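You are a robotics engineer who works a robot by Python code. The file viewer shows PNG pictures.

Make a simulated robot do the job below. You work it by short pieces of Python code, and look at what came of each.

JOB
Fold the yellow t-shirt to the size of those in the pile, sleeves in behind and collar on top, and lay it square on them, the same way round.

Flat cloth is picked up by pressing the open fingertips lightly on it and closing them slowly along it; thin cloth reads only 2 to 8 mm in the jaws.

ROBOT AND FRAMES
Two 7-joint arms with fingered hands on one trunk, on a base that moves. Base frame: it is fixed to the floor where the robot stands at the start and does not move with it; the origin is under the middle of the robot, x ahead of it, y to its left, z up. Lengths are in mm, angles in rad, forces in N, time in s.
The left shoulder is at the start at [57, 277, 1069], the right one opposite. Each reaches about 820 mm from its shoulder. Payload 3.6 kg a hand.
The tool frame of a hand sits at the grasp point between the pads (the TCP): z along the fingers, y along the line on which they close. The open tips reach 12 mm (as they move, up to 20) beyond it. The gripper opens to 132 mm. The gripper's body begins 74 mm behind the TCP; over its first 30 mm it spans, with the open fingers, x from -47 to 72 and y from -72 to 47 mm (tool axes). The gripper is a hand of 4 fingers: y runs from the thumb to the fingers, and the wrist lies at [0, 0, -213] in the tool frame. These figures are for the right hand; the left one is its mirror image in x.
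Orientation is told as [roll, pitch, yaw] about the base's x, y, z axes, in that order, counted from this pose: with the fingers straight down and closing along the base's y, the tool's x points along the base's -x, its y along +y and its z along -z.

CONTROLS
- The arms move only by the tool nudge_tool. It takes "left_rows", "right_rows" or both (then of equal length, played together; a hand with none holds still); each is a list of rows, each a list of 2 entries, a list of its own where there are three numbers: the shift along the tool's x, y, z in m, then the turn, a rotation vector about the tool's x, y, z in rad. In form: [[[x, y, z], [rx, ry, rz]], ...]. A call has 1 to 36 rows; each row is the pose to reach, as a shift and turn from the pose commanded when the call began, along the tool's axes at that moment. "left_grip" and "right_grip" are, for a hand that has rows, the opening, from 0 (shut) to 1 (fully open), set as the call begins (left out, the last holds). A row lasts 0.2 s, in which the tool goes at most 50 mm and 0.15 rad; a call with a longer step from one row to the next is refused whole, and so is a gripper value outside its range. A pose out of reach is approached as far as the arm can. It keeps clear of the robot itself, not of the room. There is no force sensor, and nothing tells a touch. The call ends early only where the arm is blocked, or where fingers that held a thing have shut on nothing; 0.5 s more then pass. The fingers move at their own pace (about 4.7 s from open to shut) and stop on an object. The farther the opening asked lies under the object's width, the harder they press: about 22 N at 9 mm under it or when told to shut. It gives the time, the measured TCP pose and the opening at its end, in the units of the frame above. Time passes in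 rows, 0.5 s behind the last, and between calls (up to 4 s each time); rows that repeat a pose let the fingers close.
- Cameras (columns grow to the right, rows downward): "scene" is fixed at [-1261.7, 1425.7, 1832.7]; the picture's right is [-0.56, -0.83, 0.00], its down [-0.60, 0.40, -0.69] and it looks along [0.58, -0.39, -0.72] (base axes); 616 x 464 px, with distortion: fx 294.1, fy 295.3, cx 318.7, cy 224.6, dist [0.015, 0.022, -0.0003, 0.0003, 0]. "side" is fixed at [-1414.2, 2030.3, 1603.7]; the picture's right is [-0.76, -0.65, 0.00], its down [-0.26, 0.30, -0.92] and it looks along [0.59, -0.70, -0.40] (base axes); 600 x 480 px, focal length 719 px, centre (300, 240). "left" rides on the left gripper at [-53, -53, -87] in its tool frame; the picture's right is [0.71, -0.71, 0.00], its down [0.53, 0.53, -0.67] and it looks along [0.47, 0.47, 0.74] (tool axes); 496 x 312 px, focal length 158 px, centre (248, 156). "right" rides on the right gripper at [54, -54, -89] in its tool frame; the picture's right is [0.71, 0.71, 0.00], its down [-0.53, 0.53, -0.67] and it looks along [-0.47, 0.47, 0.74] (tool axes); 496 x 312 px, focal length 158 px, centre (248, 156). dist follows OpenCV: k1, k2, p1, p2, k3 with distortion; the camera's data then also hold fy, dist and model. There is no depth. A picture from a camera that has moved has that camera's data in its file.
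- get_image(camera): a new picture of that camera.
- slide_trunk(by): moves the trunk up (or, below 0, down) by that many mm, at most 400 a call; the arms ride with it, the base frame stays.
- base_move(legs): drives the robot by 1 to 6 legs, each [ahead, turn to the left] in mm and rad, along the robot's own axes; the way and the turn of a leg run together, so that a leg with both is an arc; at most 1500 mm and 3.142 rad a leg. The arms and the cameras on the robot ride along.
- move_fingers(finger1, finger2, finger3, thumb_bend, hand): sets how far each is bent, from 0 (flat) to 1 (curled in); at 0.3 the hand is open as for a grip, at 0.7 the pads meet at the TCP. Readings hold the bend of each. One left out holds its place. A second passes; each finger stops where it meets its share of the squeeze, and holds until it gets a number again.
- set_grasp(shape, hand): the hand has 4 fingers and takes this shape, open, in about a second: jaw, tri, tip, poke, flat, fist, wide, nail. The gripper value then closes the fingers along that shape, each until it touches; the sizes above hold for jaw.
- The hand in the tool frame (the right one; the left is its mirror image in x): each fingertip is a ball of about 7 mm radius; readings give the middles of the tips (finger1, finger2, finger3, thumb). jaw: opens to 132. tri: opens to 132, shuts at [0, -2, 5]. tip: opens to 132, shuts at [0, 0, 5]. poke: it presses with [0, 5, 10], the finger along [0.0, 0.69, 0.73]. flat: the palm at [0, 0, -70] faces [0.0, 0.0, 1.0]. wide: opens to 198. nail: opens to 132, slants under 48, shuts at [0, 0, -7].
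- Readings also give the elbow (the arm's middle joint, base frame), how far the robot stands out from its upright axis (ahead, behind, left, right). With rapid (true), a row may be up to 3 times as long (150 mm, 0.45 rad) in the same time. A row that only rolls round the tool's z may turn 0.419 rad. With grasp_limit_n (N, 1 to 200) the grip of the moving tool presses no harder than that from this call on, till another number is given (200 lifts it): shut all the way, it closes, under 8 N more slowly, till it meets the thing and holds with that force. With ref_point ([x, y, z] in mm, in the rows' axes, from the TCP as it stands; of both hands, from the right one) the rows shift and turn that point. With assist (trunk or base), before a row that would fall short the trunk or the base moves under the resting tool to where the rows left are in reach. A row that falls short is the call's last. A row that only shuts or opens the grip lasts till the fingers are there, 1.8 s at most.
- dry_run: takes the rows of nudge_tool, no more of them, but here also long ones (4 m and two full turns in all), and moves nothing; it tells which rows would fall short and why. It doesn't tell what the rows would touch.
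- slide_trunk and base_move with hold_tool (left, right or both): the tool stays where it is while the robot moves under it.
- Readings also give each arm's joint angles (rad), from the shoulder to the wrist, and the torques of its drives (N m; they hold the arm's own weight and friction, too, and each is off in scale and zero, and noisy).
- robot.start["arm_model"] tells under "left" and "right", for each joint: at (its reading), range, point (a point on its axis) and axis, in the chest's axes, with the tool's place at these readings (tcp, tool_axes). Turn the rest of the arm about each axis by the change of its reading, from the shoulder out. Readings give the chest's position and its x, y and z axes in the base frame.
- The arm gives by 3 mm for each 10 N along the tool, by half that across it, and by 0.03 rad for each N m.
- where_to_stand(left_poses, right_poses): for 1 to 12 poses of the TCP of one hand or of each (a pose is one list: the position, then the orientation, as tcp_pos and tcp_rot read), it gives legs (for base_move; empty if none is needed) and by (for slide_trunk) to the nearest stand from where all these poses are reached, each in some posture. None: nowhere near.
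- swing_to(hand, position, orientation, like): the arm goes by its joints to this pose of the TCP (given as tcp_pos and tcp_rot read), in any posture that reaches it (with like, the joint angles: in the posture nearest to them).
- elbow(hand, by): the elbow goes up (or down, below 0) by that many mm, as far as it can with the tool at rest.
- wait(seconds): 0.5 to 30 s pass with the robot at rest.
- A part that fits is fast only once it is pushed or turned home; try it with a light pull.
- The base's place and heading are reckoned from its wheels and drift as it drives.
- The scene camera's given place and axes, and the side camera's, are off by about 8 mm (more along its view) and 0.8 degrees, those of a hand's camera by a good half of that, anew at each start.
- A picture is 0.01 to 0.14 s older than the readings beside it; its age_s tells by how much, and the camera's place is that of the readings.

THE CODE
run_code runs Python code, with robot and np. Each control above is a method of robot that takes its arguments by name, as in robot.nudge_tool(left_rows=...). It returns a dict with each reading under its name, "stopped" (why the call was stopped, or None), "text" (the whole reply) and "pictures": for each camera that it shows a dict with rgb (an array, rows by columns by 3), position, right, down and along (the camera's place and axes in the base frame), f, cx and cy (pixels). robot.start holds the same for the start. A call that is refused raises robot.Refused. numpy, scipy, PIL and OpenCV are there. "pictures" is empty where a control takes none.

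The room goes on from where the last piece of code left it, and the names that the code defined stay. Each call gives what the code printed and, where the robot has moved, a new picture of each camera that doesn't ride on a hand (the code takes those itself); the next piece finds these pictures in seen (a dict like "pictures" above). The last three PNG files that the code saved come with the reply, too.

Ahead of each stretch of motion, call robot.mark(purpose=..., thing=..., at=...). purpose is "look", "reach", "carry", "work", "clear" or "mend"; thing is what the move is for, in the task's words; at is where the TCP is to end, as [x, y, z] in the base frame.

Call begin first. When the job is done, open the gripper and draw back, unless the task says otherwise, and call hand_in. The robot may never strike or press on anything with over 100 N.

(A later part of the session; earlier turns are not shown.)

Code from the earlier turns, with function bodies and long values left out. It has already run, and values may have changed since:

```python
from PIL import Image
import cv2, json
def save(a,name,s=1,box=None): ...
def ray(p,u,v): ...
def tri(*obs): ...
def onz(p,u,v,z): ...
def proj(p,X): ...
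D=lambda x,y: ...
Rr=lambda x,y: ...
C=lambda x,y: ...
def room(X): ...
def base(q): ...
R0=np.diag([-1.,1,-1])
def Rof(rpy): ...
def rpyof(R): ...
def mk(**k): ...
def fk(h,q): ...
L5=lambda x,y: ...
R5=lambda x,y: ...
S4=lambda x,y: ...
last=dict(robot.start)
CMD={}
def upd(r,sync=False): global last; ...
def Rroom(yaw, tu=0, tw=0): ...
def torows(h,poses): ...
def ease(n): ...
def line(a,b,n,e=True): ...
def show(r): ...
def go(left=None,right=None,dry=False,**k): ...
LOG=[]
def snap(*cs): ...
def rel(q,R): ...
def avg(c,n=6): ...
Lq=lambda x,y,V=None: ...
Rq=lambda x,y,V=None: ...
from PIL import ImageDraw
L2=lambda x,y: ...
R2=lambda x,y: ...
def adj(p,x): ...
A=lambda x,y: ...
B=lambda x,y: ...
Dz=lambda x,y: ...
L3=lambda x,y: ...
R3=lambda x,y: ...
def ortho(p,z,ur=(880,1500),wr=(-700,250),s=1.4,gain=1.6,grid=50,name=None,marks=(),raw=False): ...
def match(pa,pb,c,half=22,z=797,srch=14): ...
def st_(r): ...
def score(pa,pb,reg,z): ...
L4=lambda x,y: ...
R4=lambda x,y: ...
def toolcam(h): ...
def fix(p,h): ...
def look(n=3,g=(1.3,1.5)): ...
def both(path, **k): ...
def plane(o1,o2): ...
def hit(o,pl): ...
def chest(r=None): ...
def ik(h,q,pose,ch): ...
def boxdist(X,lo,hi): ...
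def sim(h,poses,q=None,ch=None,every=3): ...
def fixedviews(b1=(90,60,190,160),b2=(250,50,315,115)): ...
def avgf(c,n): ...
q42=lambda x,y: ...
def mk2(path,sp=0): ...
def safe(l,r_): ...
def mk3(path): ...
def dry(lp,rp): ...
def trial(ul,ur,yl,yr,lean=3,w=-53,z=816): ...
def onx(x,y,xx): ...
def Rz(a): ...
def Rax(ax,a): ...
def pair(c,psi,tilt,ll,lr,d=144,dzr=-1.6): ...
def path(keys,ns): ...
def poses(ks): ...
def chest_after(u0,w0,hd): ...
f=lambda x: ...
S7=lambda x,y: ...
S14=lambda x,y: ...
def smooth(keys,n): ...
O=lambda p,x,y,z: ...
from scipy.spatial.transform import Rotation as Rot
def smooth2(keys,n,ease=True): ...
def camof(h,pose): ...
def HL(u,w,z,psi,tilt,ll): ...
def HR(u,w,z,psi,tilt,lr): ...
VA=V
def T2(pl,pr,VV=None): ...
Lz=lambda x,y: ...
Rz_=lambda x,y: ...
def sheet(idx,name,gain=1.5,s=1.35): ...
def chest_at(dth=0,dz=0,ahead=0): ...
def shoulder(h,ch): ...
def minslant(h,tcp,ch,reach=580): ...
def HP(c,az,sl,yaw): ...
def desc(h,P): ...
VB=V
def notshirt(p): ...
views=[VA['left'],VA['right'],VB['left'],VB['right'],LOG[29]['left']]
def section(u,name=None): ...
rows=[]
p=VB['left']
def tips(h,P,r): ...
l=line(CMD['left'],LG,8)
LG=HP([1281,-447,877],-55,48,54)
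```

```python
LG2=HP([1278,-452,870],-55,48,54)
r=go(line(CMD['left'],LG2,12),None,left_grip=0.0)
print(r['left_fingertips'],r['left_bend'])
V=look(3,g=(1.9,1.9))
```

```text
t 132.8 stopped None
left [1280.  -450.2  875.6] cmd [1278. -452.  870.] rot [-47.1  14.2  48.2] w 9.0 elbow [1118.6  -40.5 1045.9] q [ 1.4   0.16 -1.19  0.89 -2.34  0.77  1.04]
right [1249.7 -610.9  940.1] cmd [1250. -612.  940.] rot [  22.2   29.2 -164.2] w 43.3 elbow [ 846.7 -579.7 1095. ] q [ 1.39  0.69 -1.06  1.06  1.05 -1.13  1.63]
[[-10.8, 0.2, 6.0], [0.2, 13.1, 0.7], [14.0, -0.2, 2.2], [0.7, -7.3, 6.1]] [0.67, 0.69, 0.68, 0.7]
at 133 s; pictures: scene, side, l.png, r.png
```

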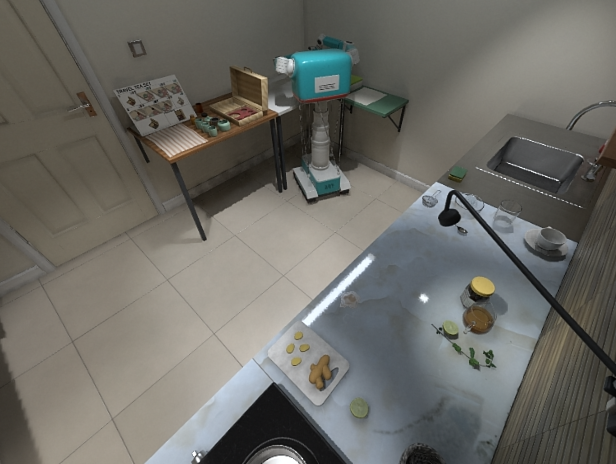

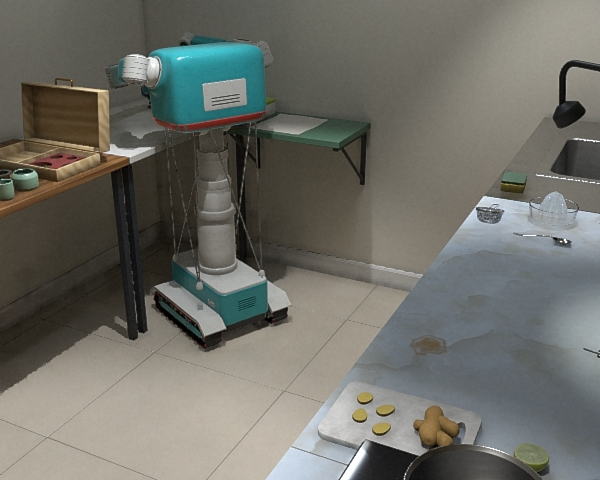

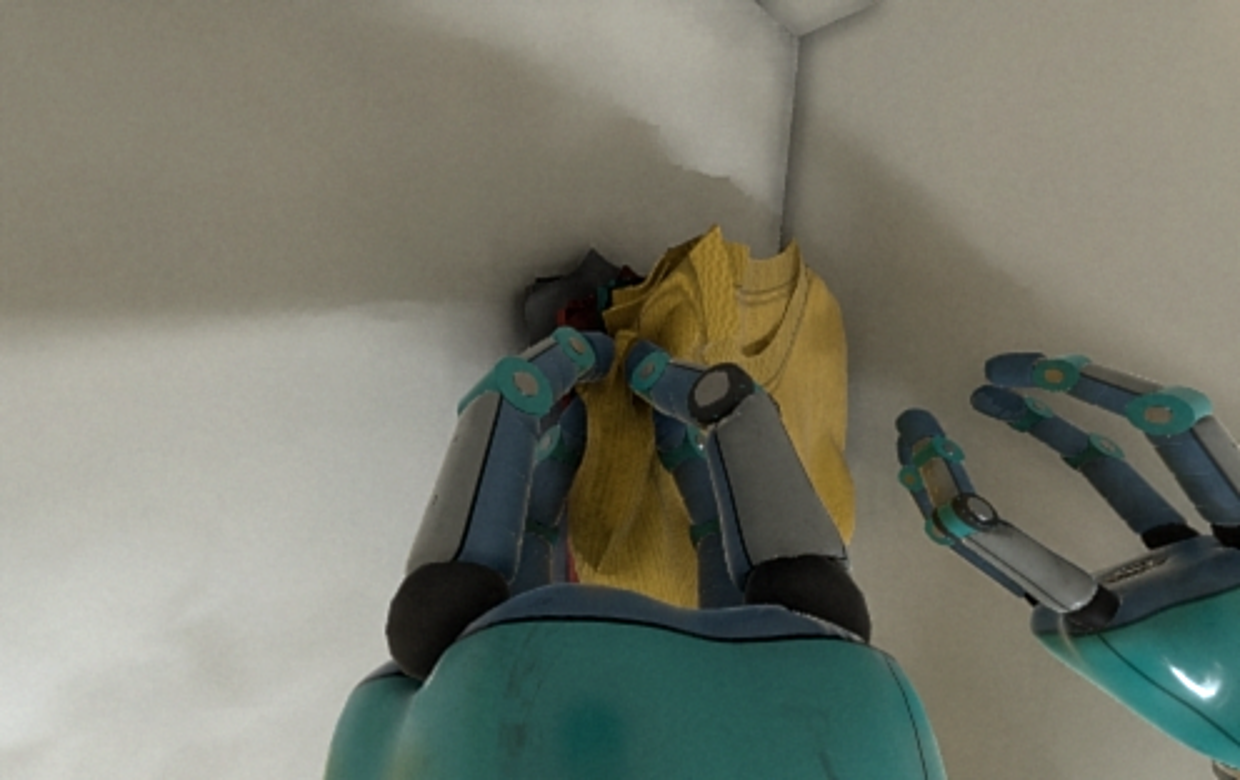

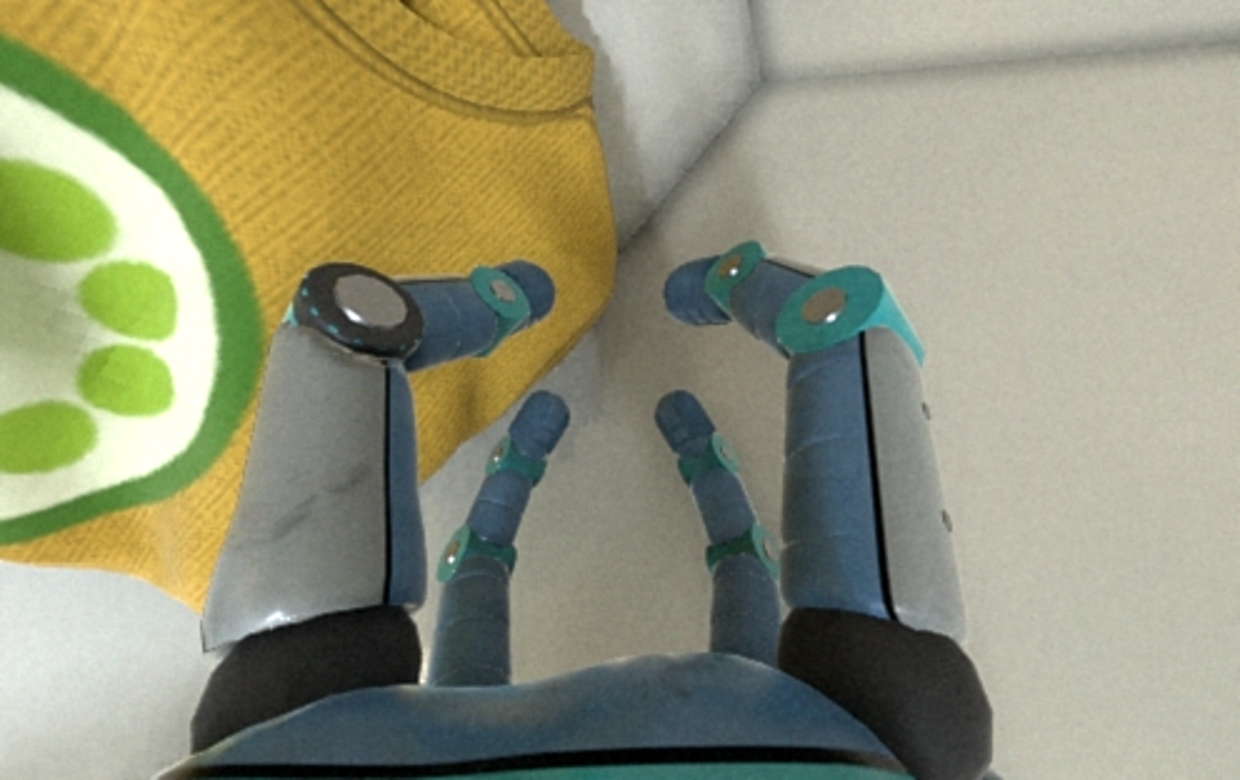

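```python
o1=ortho(V['right'],868,ur=(1040,1400),wr=(-700,-480),s=2.8,gain=2.0,grid=50)
LG3=HP([1274,-434,895],-55,50,54)
r=go(line(CMD['left'],LG3,5),None)
print(r['left_fingertips'])
V=look(4,g=(1.9,1.9))
o2=ortho(V['right'],868,ur=(1040,1400),wr=(-700,-480),s=2.8,gain=2.0,grid=50)
save(np.hstack([np.array(o1),np.array(o2)]),'o.png')
```

```text
t 134.4 stopped None
left [1273.8 -434.6  893.4] cmd [1274. -434.  895.] rot [-48.3  14.5  47.7] w 7.4 elbow [1136.4  -15.  1049.1] q [ 1.39  0.26 -1.18  1.09 -2.4   0.84  1.13]
right [1250.4 -612.2  939.1] cmd [1250. -612.  940.] rot [  22.1   29.2 -164.3] w 43.3 elbow [ 846.7 -579.7 1095. ] q [ 1.39  0.69 -1.06  1.06  1.05 -1.13  1.64]
[[-11.9, -0.3, 7.6], [-0.2, 14.4, 0.8], [14.0, 0.8, 2.6], [1.0, -6.9, 6.6]]
at 135 s; pictures: scene, side, l.png, r.png, o.png
```

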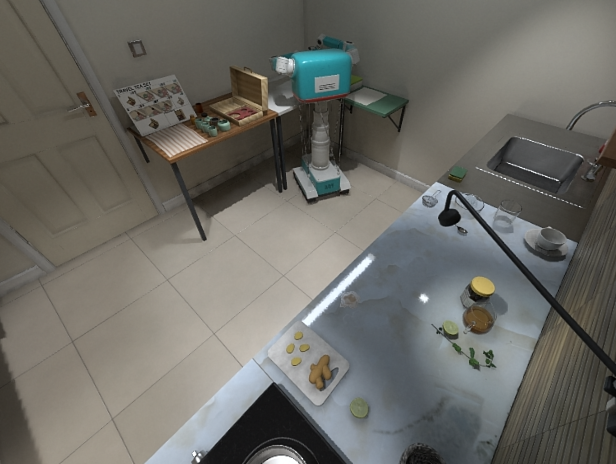

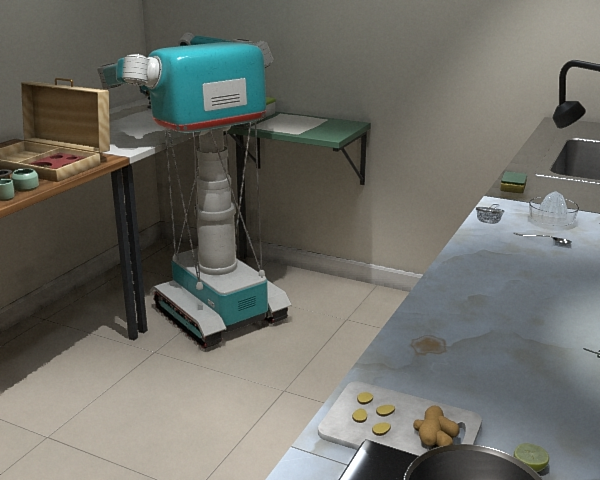

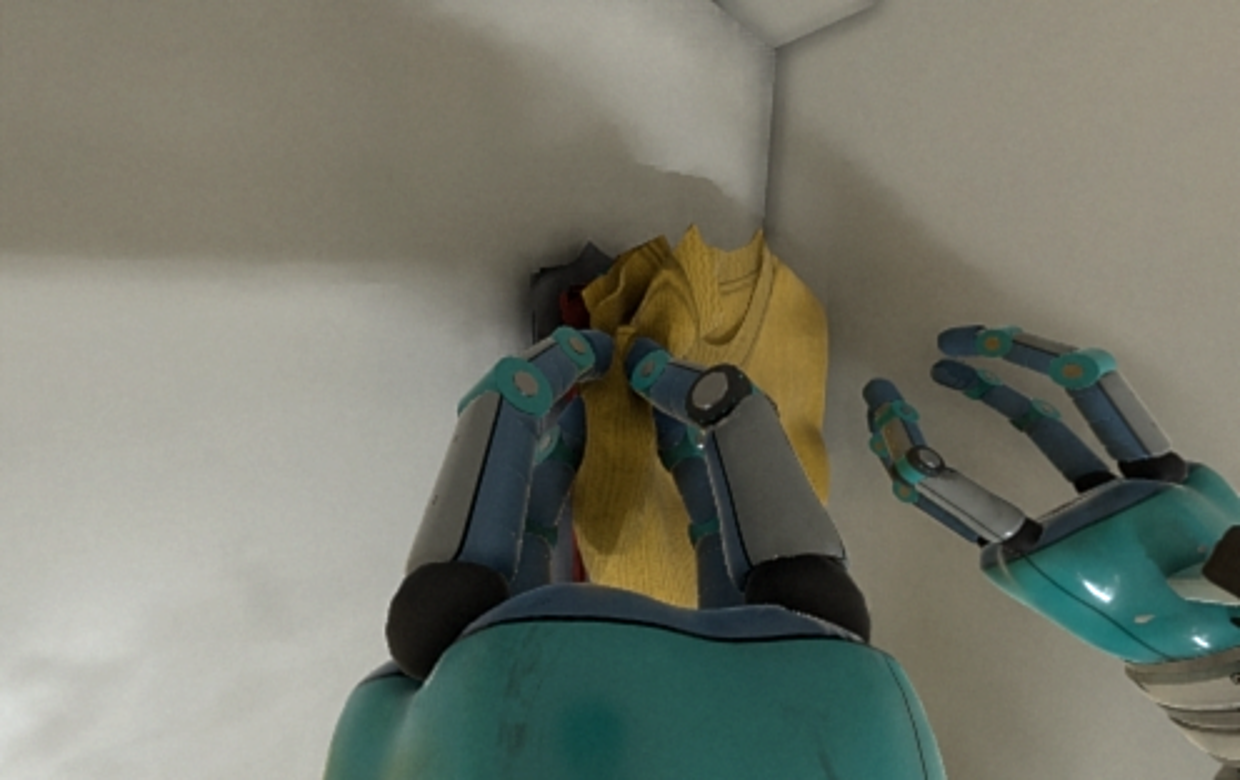

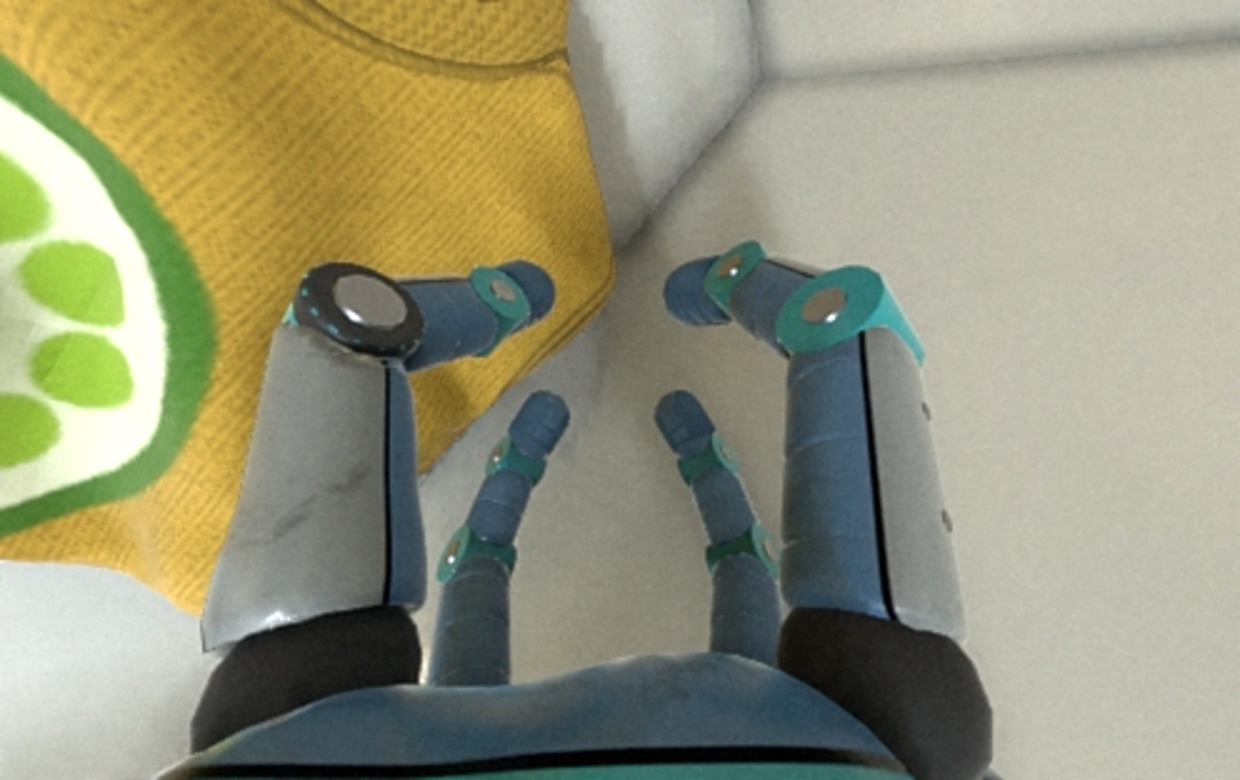

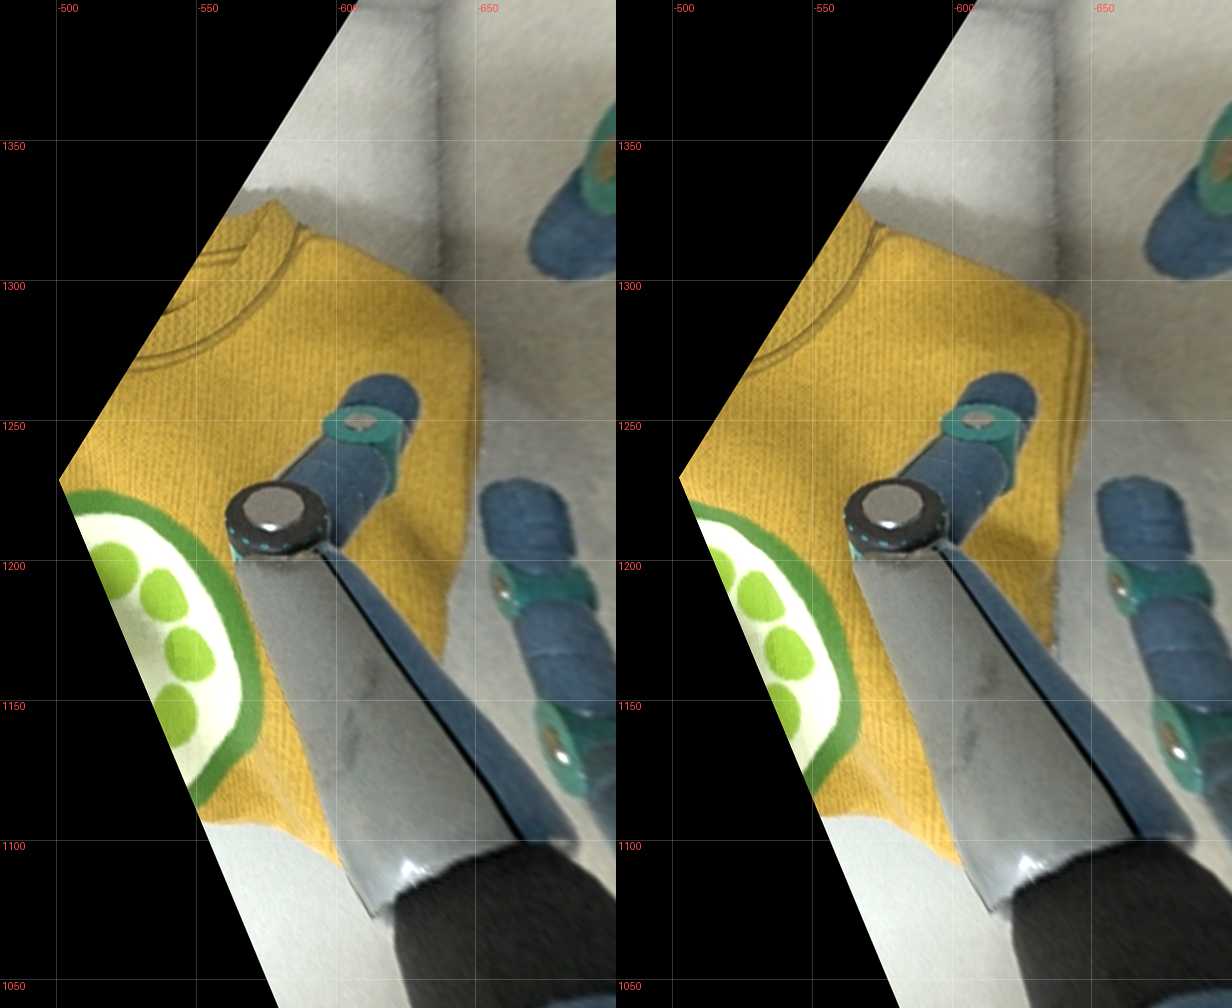

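```python
V=look(10,g=(1.9,1.9));VC=V
ims=[]
for p in (LOG[-4]['left'],LOG[-3]['left'],V['left']):
    im=np.clip(p['rgb']*2.3,0,255).astype(np.uint8)[80:160,200:350];ims.append(im)
save(np.vstack(ims),'l.png',6)
a=np.mean([robot.get_image(camera='side')['pictures']['side']['rgb'] for _ in range(6)],0)
save(np.clip(a*1.9,0,255).astype(np.uint8),'side.png',16,box=(120,75,175,120))
```

```text
at 135 s; pictures: r.png, l.png, side.png
```

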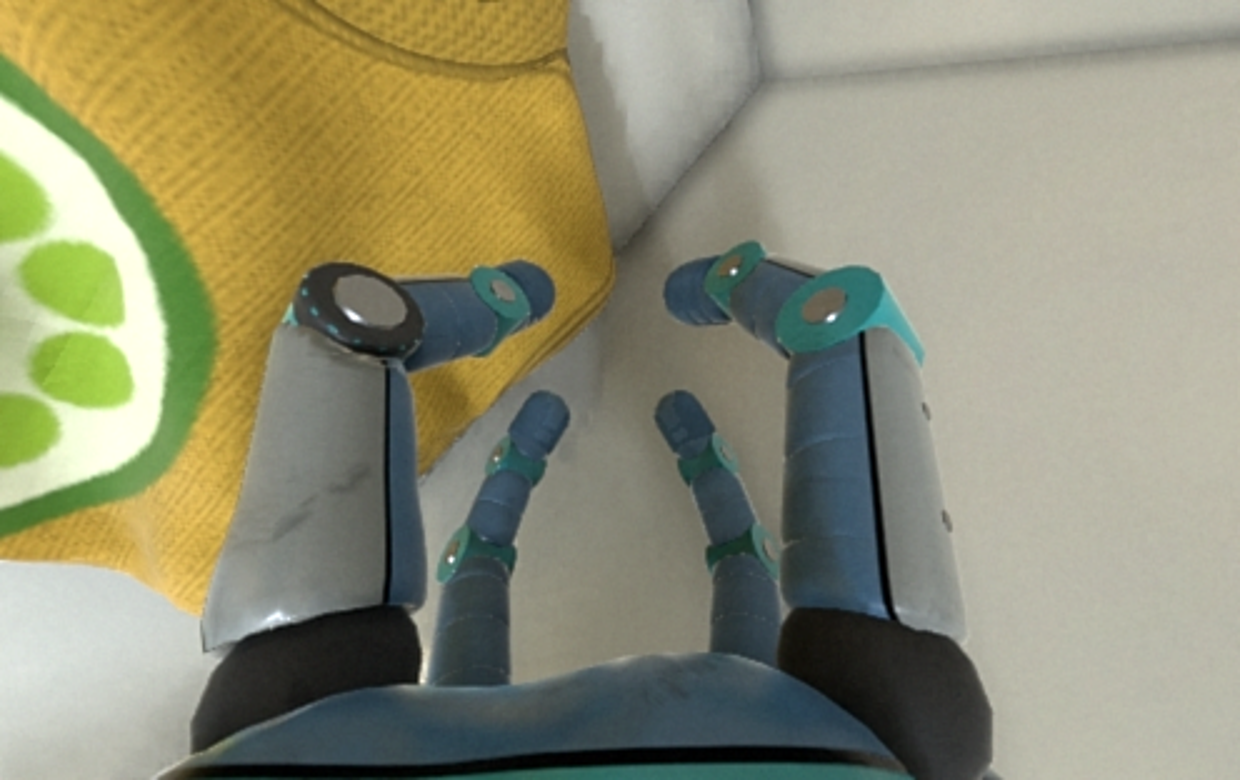

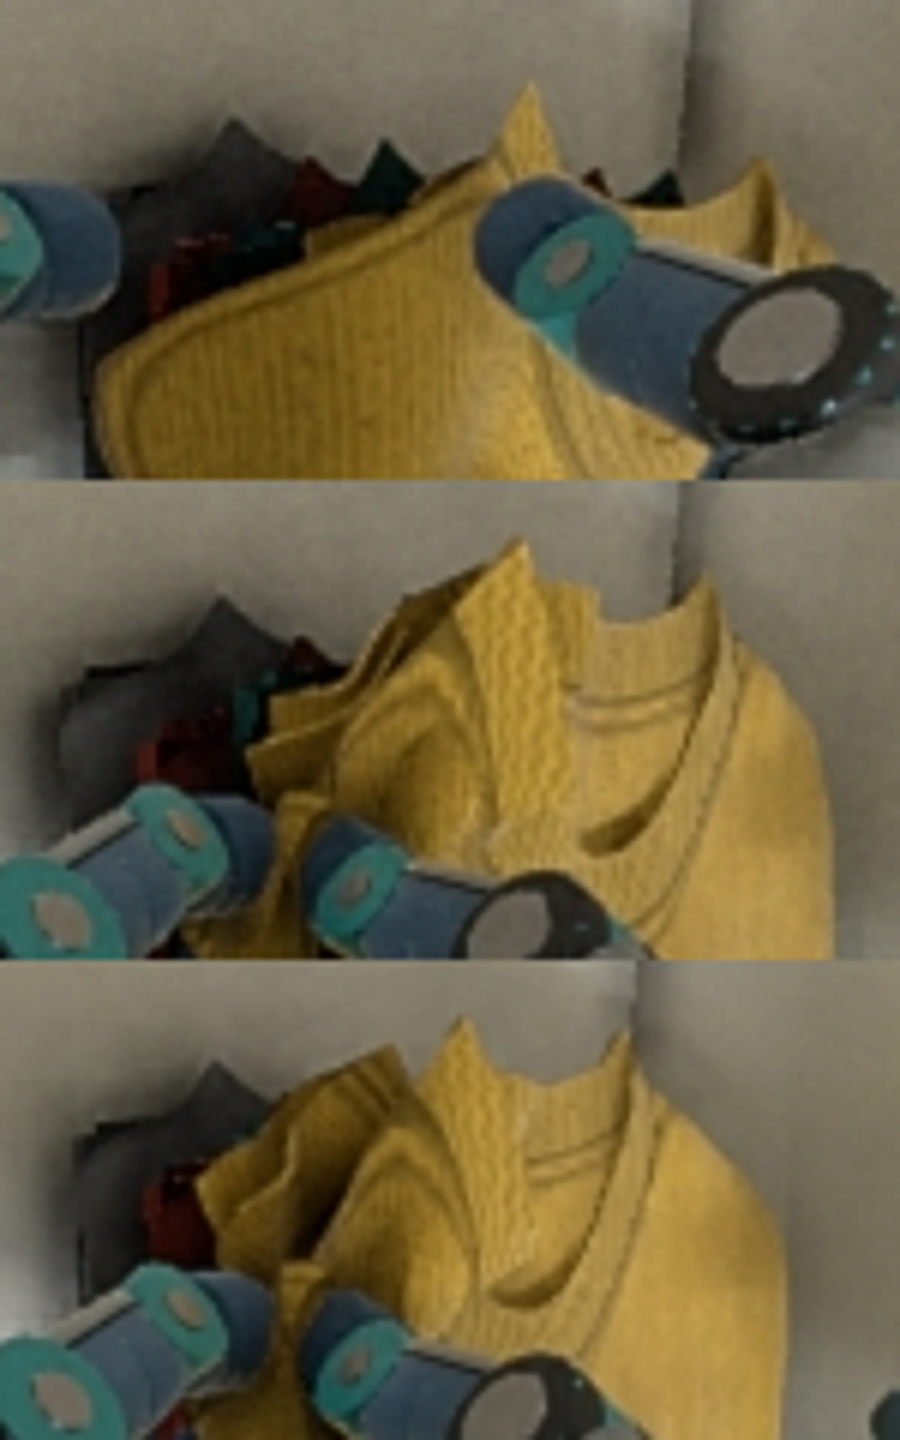

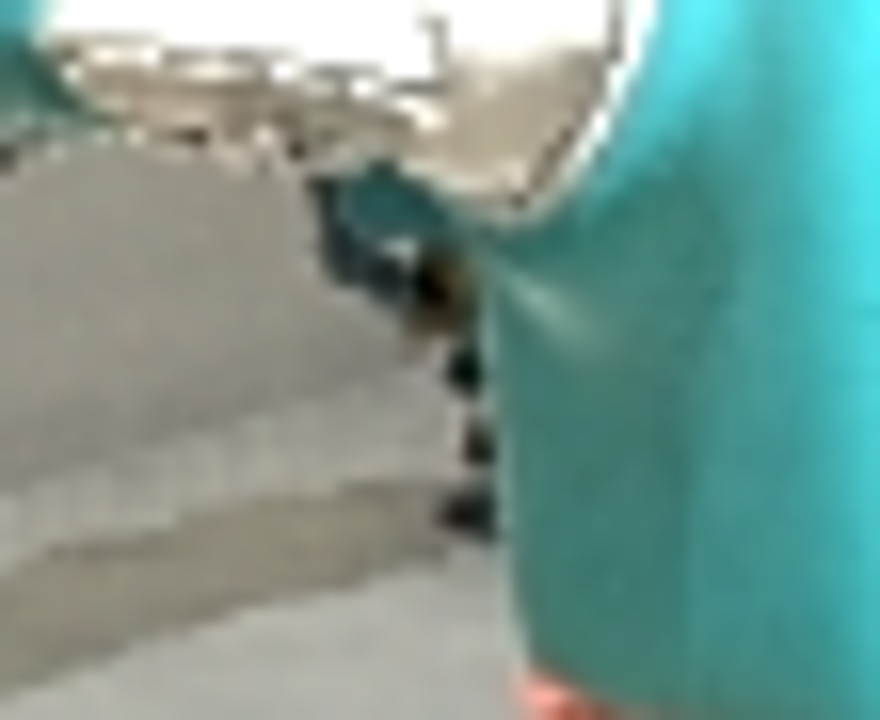

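```python
LG4=HP([1262,-446,940],-55,54,54)
l=line(CMD['left'],LG4,5);print(robot.dry_run(left_rows=torows('left',l))['text'][:60])
r=go(l,None)
V=look(8,g=(2.0,1.9));VD=V
a=np.mean([robot.get_image(camera='side')['pictures']['side']['rgb'] for _ in range(6)],0)
save(np.clip(V['left']['rgb']*2.3,0,255).astype(np.uint8),'a.png',6,box=(150,60,350,240))
```

```text
every row is in reach
left fingertips at the last pose, as n
t 135.9 stopped None
left [1262.3 -446.3  938.7] cmd [1262. -446.  940.] rot [-52.4  15.3  46.4] w 7.0 elbow [1139.2  -15.8 1064. ] q [ 1.43  0.28 -1.15  1.16 -2.46  0.88  1.2 ]
right [1250.4 -612.   939. ] cmd [1250. -612.  940.] rot [  22.1   29.2 -164.3] w 43.3 elbow [ 846.7 -579.7 1095. ] q [ 1.39  0.69 -1.06  1.06  1.05 -1.13  1.64]
at 136 s; pictures: scene, side, l.png, r.png, a.png
```

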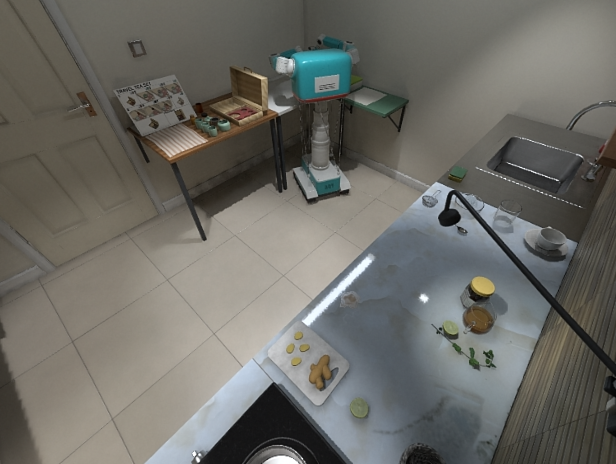

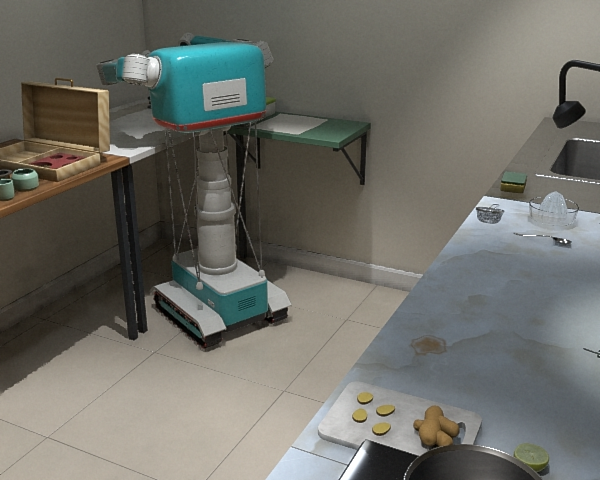

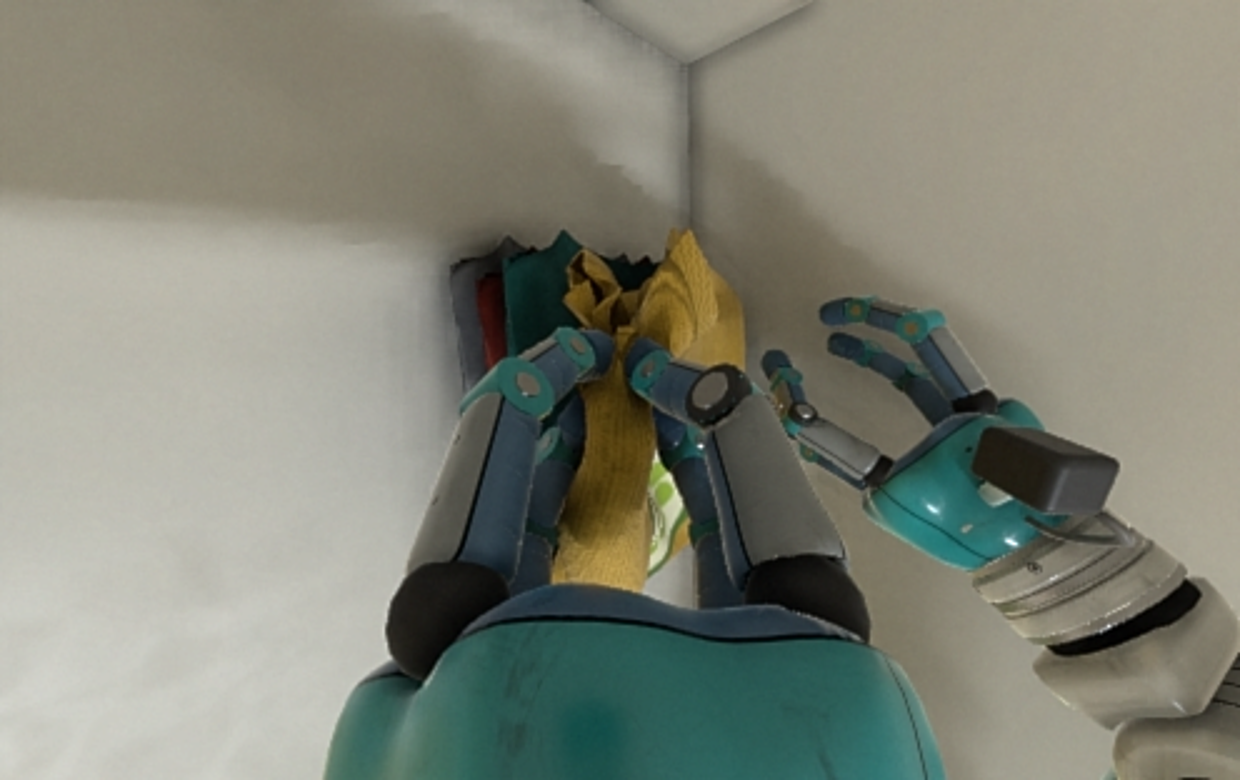

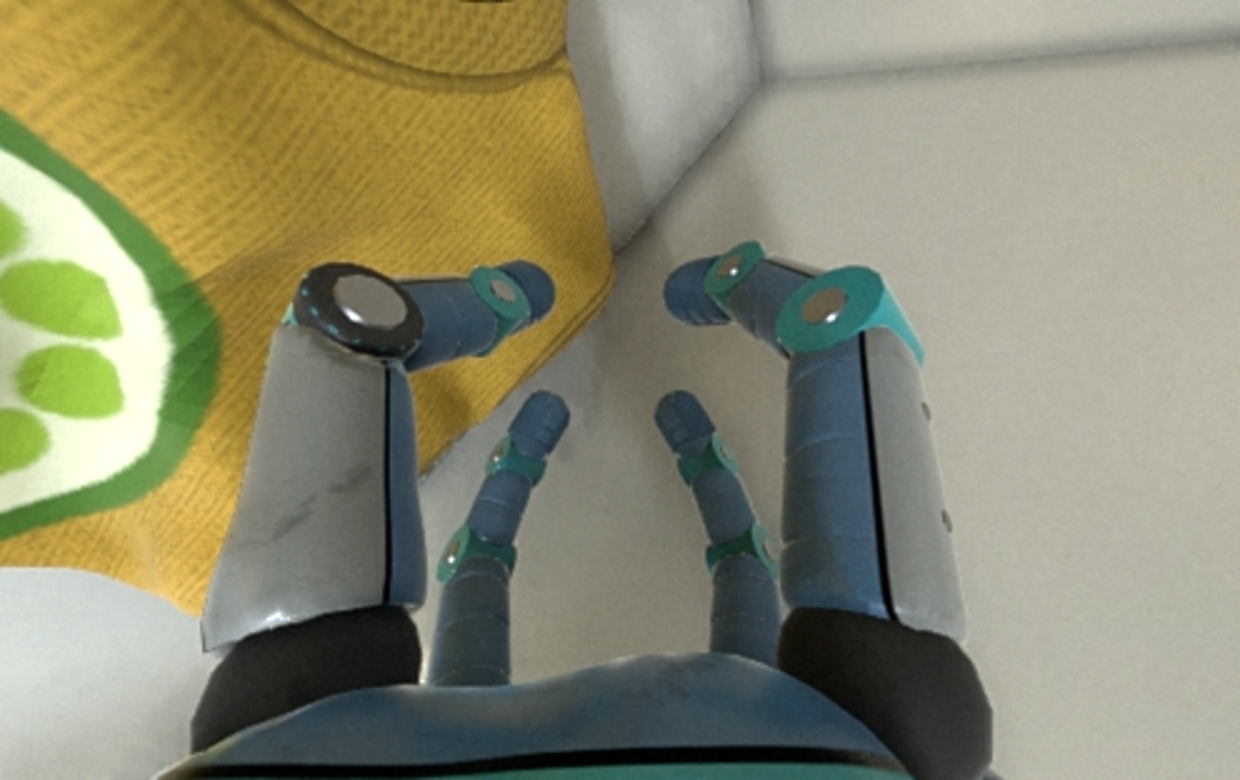

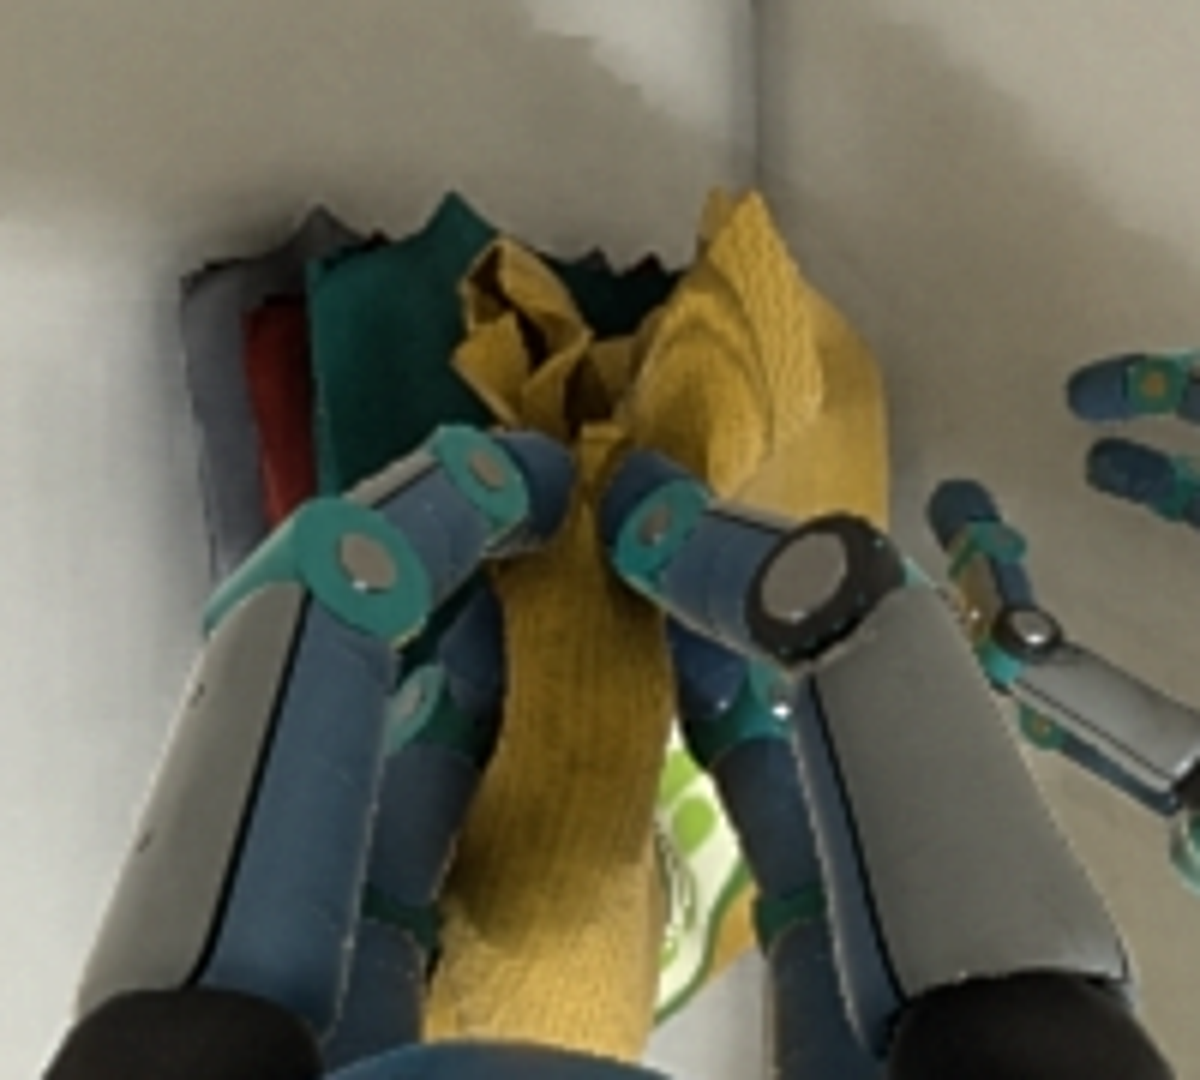

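```python
def lowpair(M,zc,r,az,sl,yaw):
    """TCP pose that puts the midpoint of the two low fingertips (X arrangement, tip radius r) at M, height zc"""
    a=r*0.7071;s,c=np.sin(np.radians(sl)),np.cos(np.radians(sl));d=np.array([np.cos(np.radians(az)),np.sin(np.radians(az))])
    p=np.array(M)+d*(a*c-5*s);return HP([p[0],p[1],zc+a*s+5*c],az,sl,yaw)
RA=lowpair([1281,-598],885,34.5,-24,41,-159);RB=lowpair([1281,-598],865,34.5,-24,41,-159)
desc('right',RB);print(tips('right',RB,34.5))
r_=line(CMD['right'],RA,6)+line(RA,RB,4);l=line(CMD['left'],LG3,7)+[LG3]*3
sim('right',r_,every=5)
if safe(l,r_):
    robot.mark(purpose='mend',thing='yellow t-shirt: right shoulder of the top half',at=[float(x) for x in RB[0]])
    r=go(l,r_,right_grip=0.42);print(r['right_fingertips'])
    V=look(3,g=(1.9,1.9))
```

```text
right z [ 0.6  -0.27 -0.75] cam [1273. -511.  951.] wrist [1167. -547. 1046.] tips30 [[1321.0, -593.0, 895.0], [1304.0, -631.0, 895.0], [1275.0, -618.0, 867.0], [1292.0, -580.0, 867.0]]
[[1325. -591.  897.]
 [1305. -635.  897.]
 [1271. -620.  865.]
 [1291. -576.  865.]]
right 4 q [ 1.39  0.54 -1.11  0.85  1.   -0.96  1.45] minmargin 0.81 j4 err 0.000 elbow [ 874. -547. 1079.] wrist [1163. -549. 1071.] lid 792
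right 9 q [ 1.37  0.5  -1.13  0.78  0.98 -0.9   1.42] minmargin 0.75 j4 err 0.000 elbow [ 879. -537. 1067.] wrist [1167. -547. 1046.] lid 783
every row is in reach
t 139.2 stopped None
left [1274.1 -434.6  893.8] cmd [1274. -434.  895.] rot [-48.6  14.7  47.4] w 7.0 elbow [1135.2  -14.8 1047.1] q [ 1.38  0.26 -1.18  1.08 -2.4   0.83  1.12]
right [1294.7 -604.3  891.1] cmd [1294.8 -604.2  884.8] rot [  31.9   27.8 -150.9] w 54.6 elbow [ 877.5 -538.9 1069. ] q [ 1.37  0.51 -1.11  0.8   0.97 -0.91  1.42]
[[33.9, 1.0, 4.9], [0.2, 35.1, 4.9], [-32.7, 0.3, 5.2], [-0.4, -33.3, 4.2]]
at 139 s; pictures: scene, side, l.png, r.png
```

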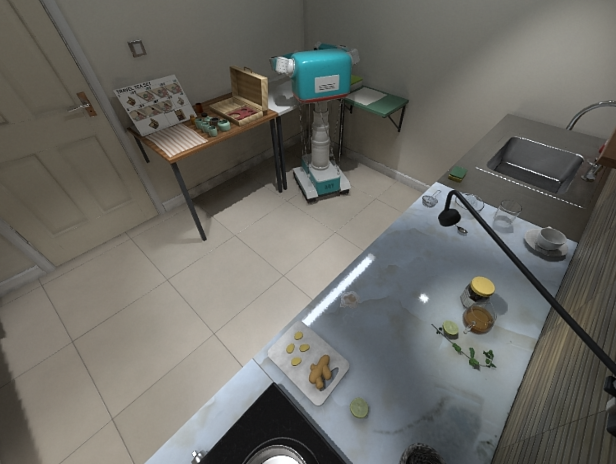

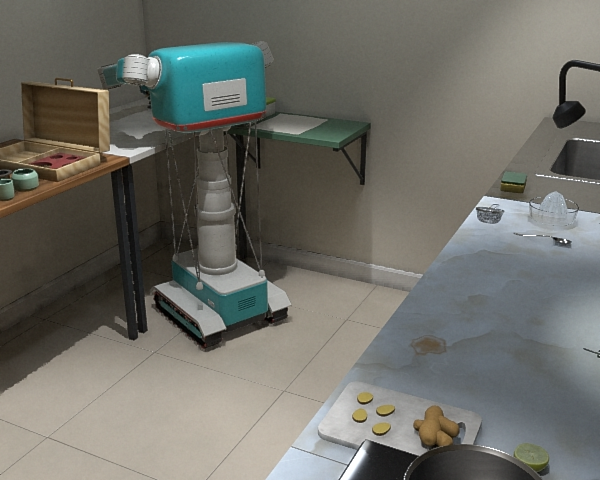

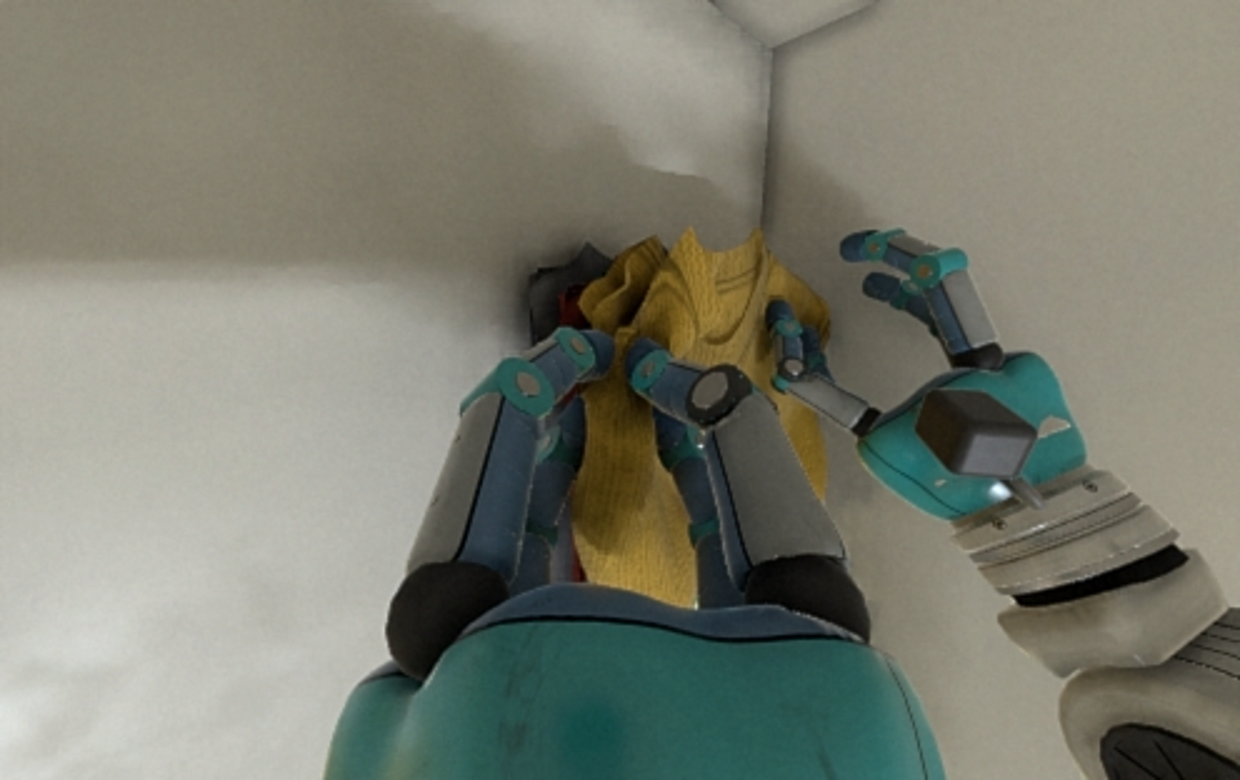

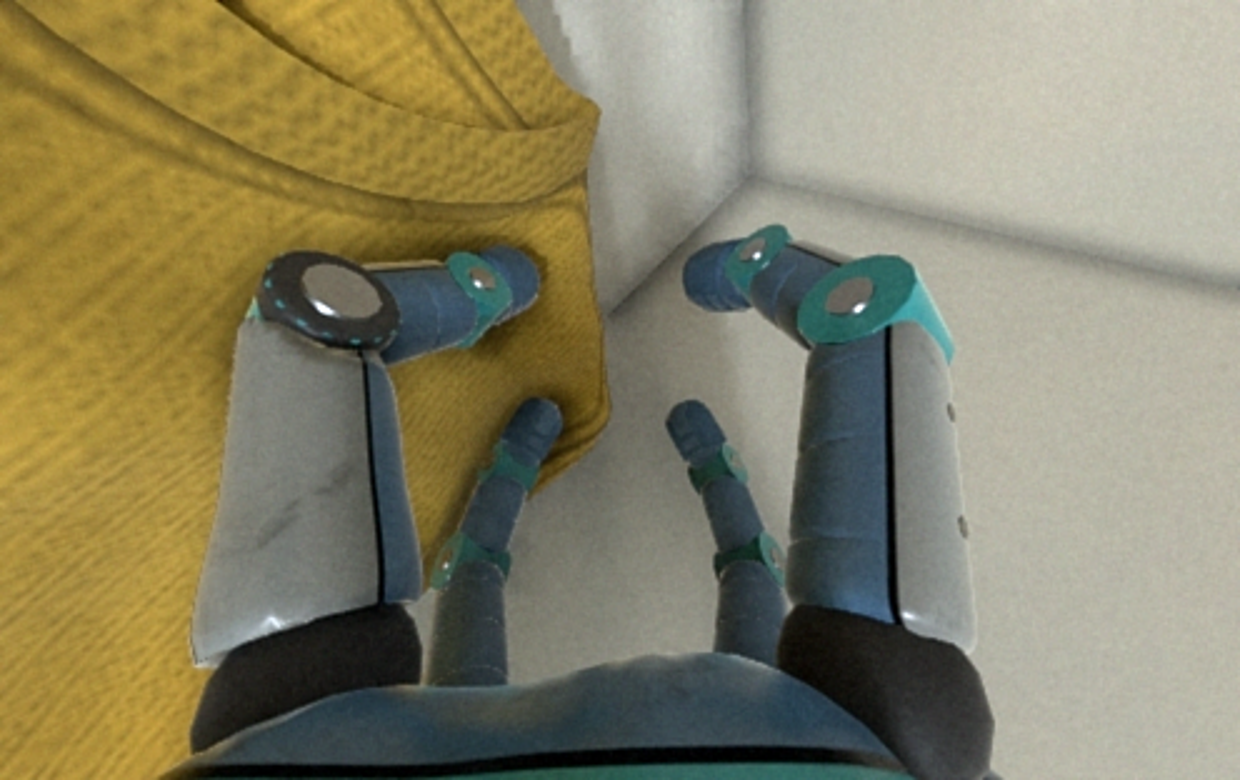

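```python
print(last['clock'],room(last['right_tcp_pos']),room(CMD['right'][0]))
RB=lowpair([1281,-598],872,34.5,-24,41,-159)
r=go(None,line(CMD['right'],RB,2));print(r['right_fingertips'])
P_=(np.array(r['right_tcp_pos']),Rot.from_euler('xyz',r['right_tcp_rot']).as_matrix()@R0)
print([room(P_[0]+P_[1]@np.array(t)).round(1).tolist() for t in r['right_fingertips']])
```

```text
139.2 [1294.7 -604.3  891.1] [1294.8 -604.2  884.8]
t 140.2 stopped None
left [1274.2 -435.5  893.2] cmd [1274. -434.  895.] rot [-48.5  14.7  47.4] w 7.0 elbow [1135.2  -14.8 1047.1] q [ 1.38  0.26 -1.18  1.08 -2.4   0.83  1.12]
right [1295.6 -603.3  893.1] cmd [1294.8 -604.2  891.8] rot [  31.8   27.7 -150.7] w 54.2 elbow [ 877.6 -539.  1071. ] q [ 1.37  0.51 -1.11  0.8   0.97 -0.92  1.42]
[[33.9, 1.0, 4.9], [0.2, 35.1, 4.9], [-35.0, 0.2, 5.7], [0.2, -35.4, 6.4]]
[[1324.9, -590.8, 905.6], [1305.8, -634.7, 905.9], [1272.0, -620.1, 872.6], [1292.4, -574.4, 871.9]]
at 140 s; pictures: scene, side
```

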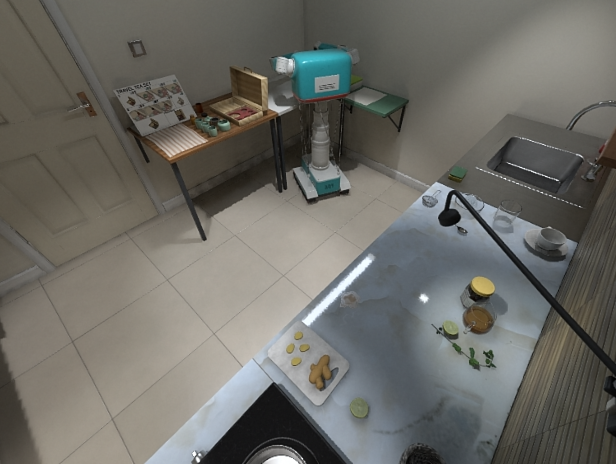

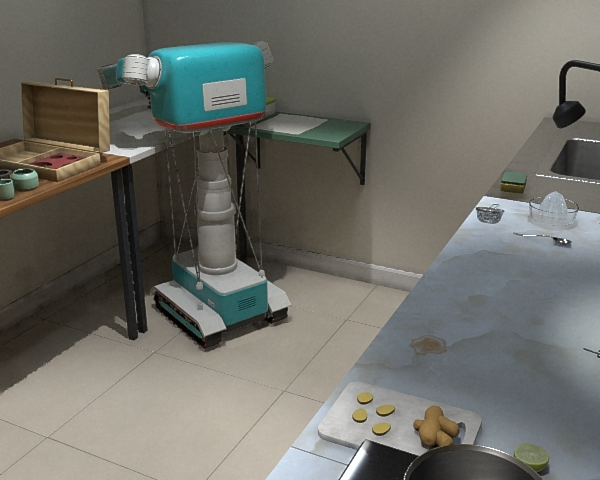

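```python
r_=[lowpair([1281,-598],872.3,max(34.5-2.8*i,11),-24,41,-159) for i in range(1,12)]
r=go(None,r_,right_grip=0.0);print(r['right_fingertips'])
V=look(3,g=(1.9,1.9))
```

```text
t 142.9 stopped None
left [1274.3 -435.7  893. ] cmd [1274. -434.  895.] rot [-48.5  14.7  47.4] w 7.0 elbow [1135.2  -14.8 1047.1] q [ 1.38  0.26 -1.18  1.08 -2.4   0.83  1.12]
right [1283.5 -599.6  881.2] cmd [1283.4 -599.1  881.2] rot [  31.6   27.7 -151. ] w 0.0 elbow [ 865.7 -552.6 1063. ] q [ 1.33  0.56 -1.12  0.92  0.93 -0.93  1.49]
[[7.4, 0.5, 8.4], [1.2, -0.6, 6.7], [-8.9, 0.3, 6.2], [0.0, -7.0, 5.6]]
at 143 s; pictures: scene, side, l.png, r.png
```

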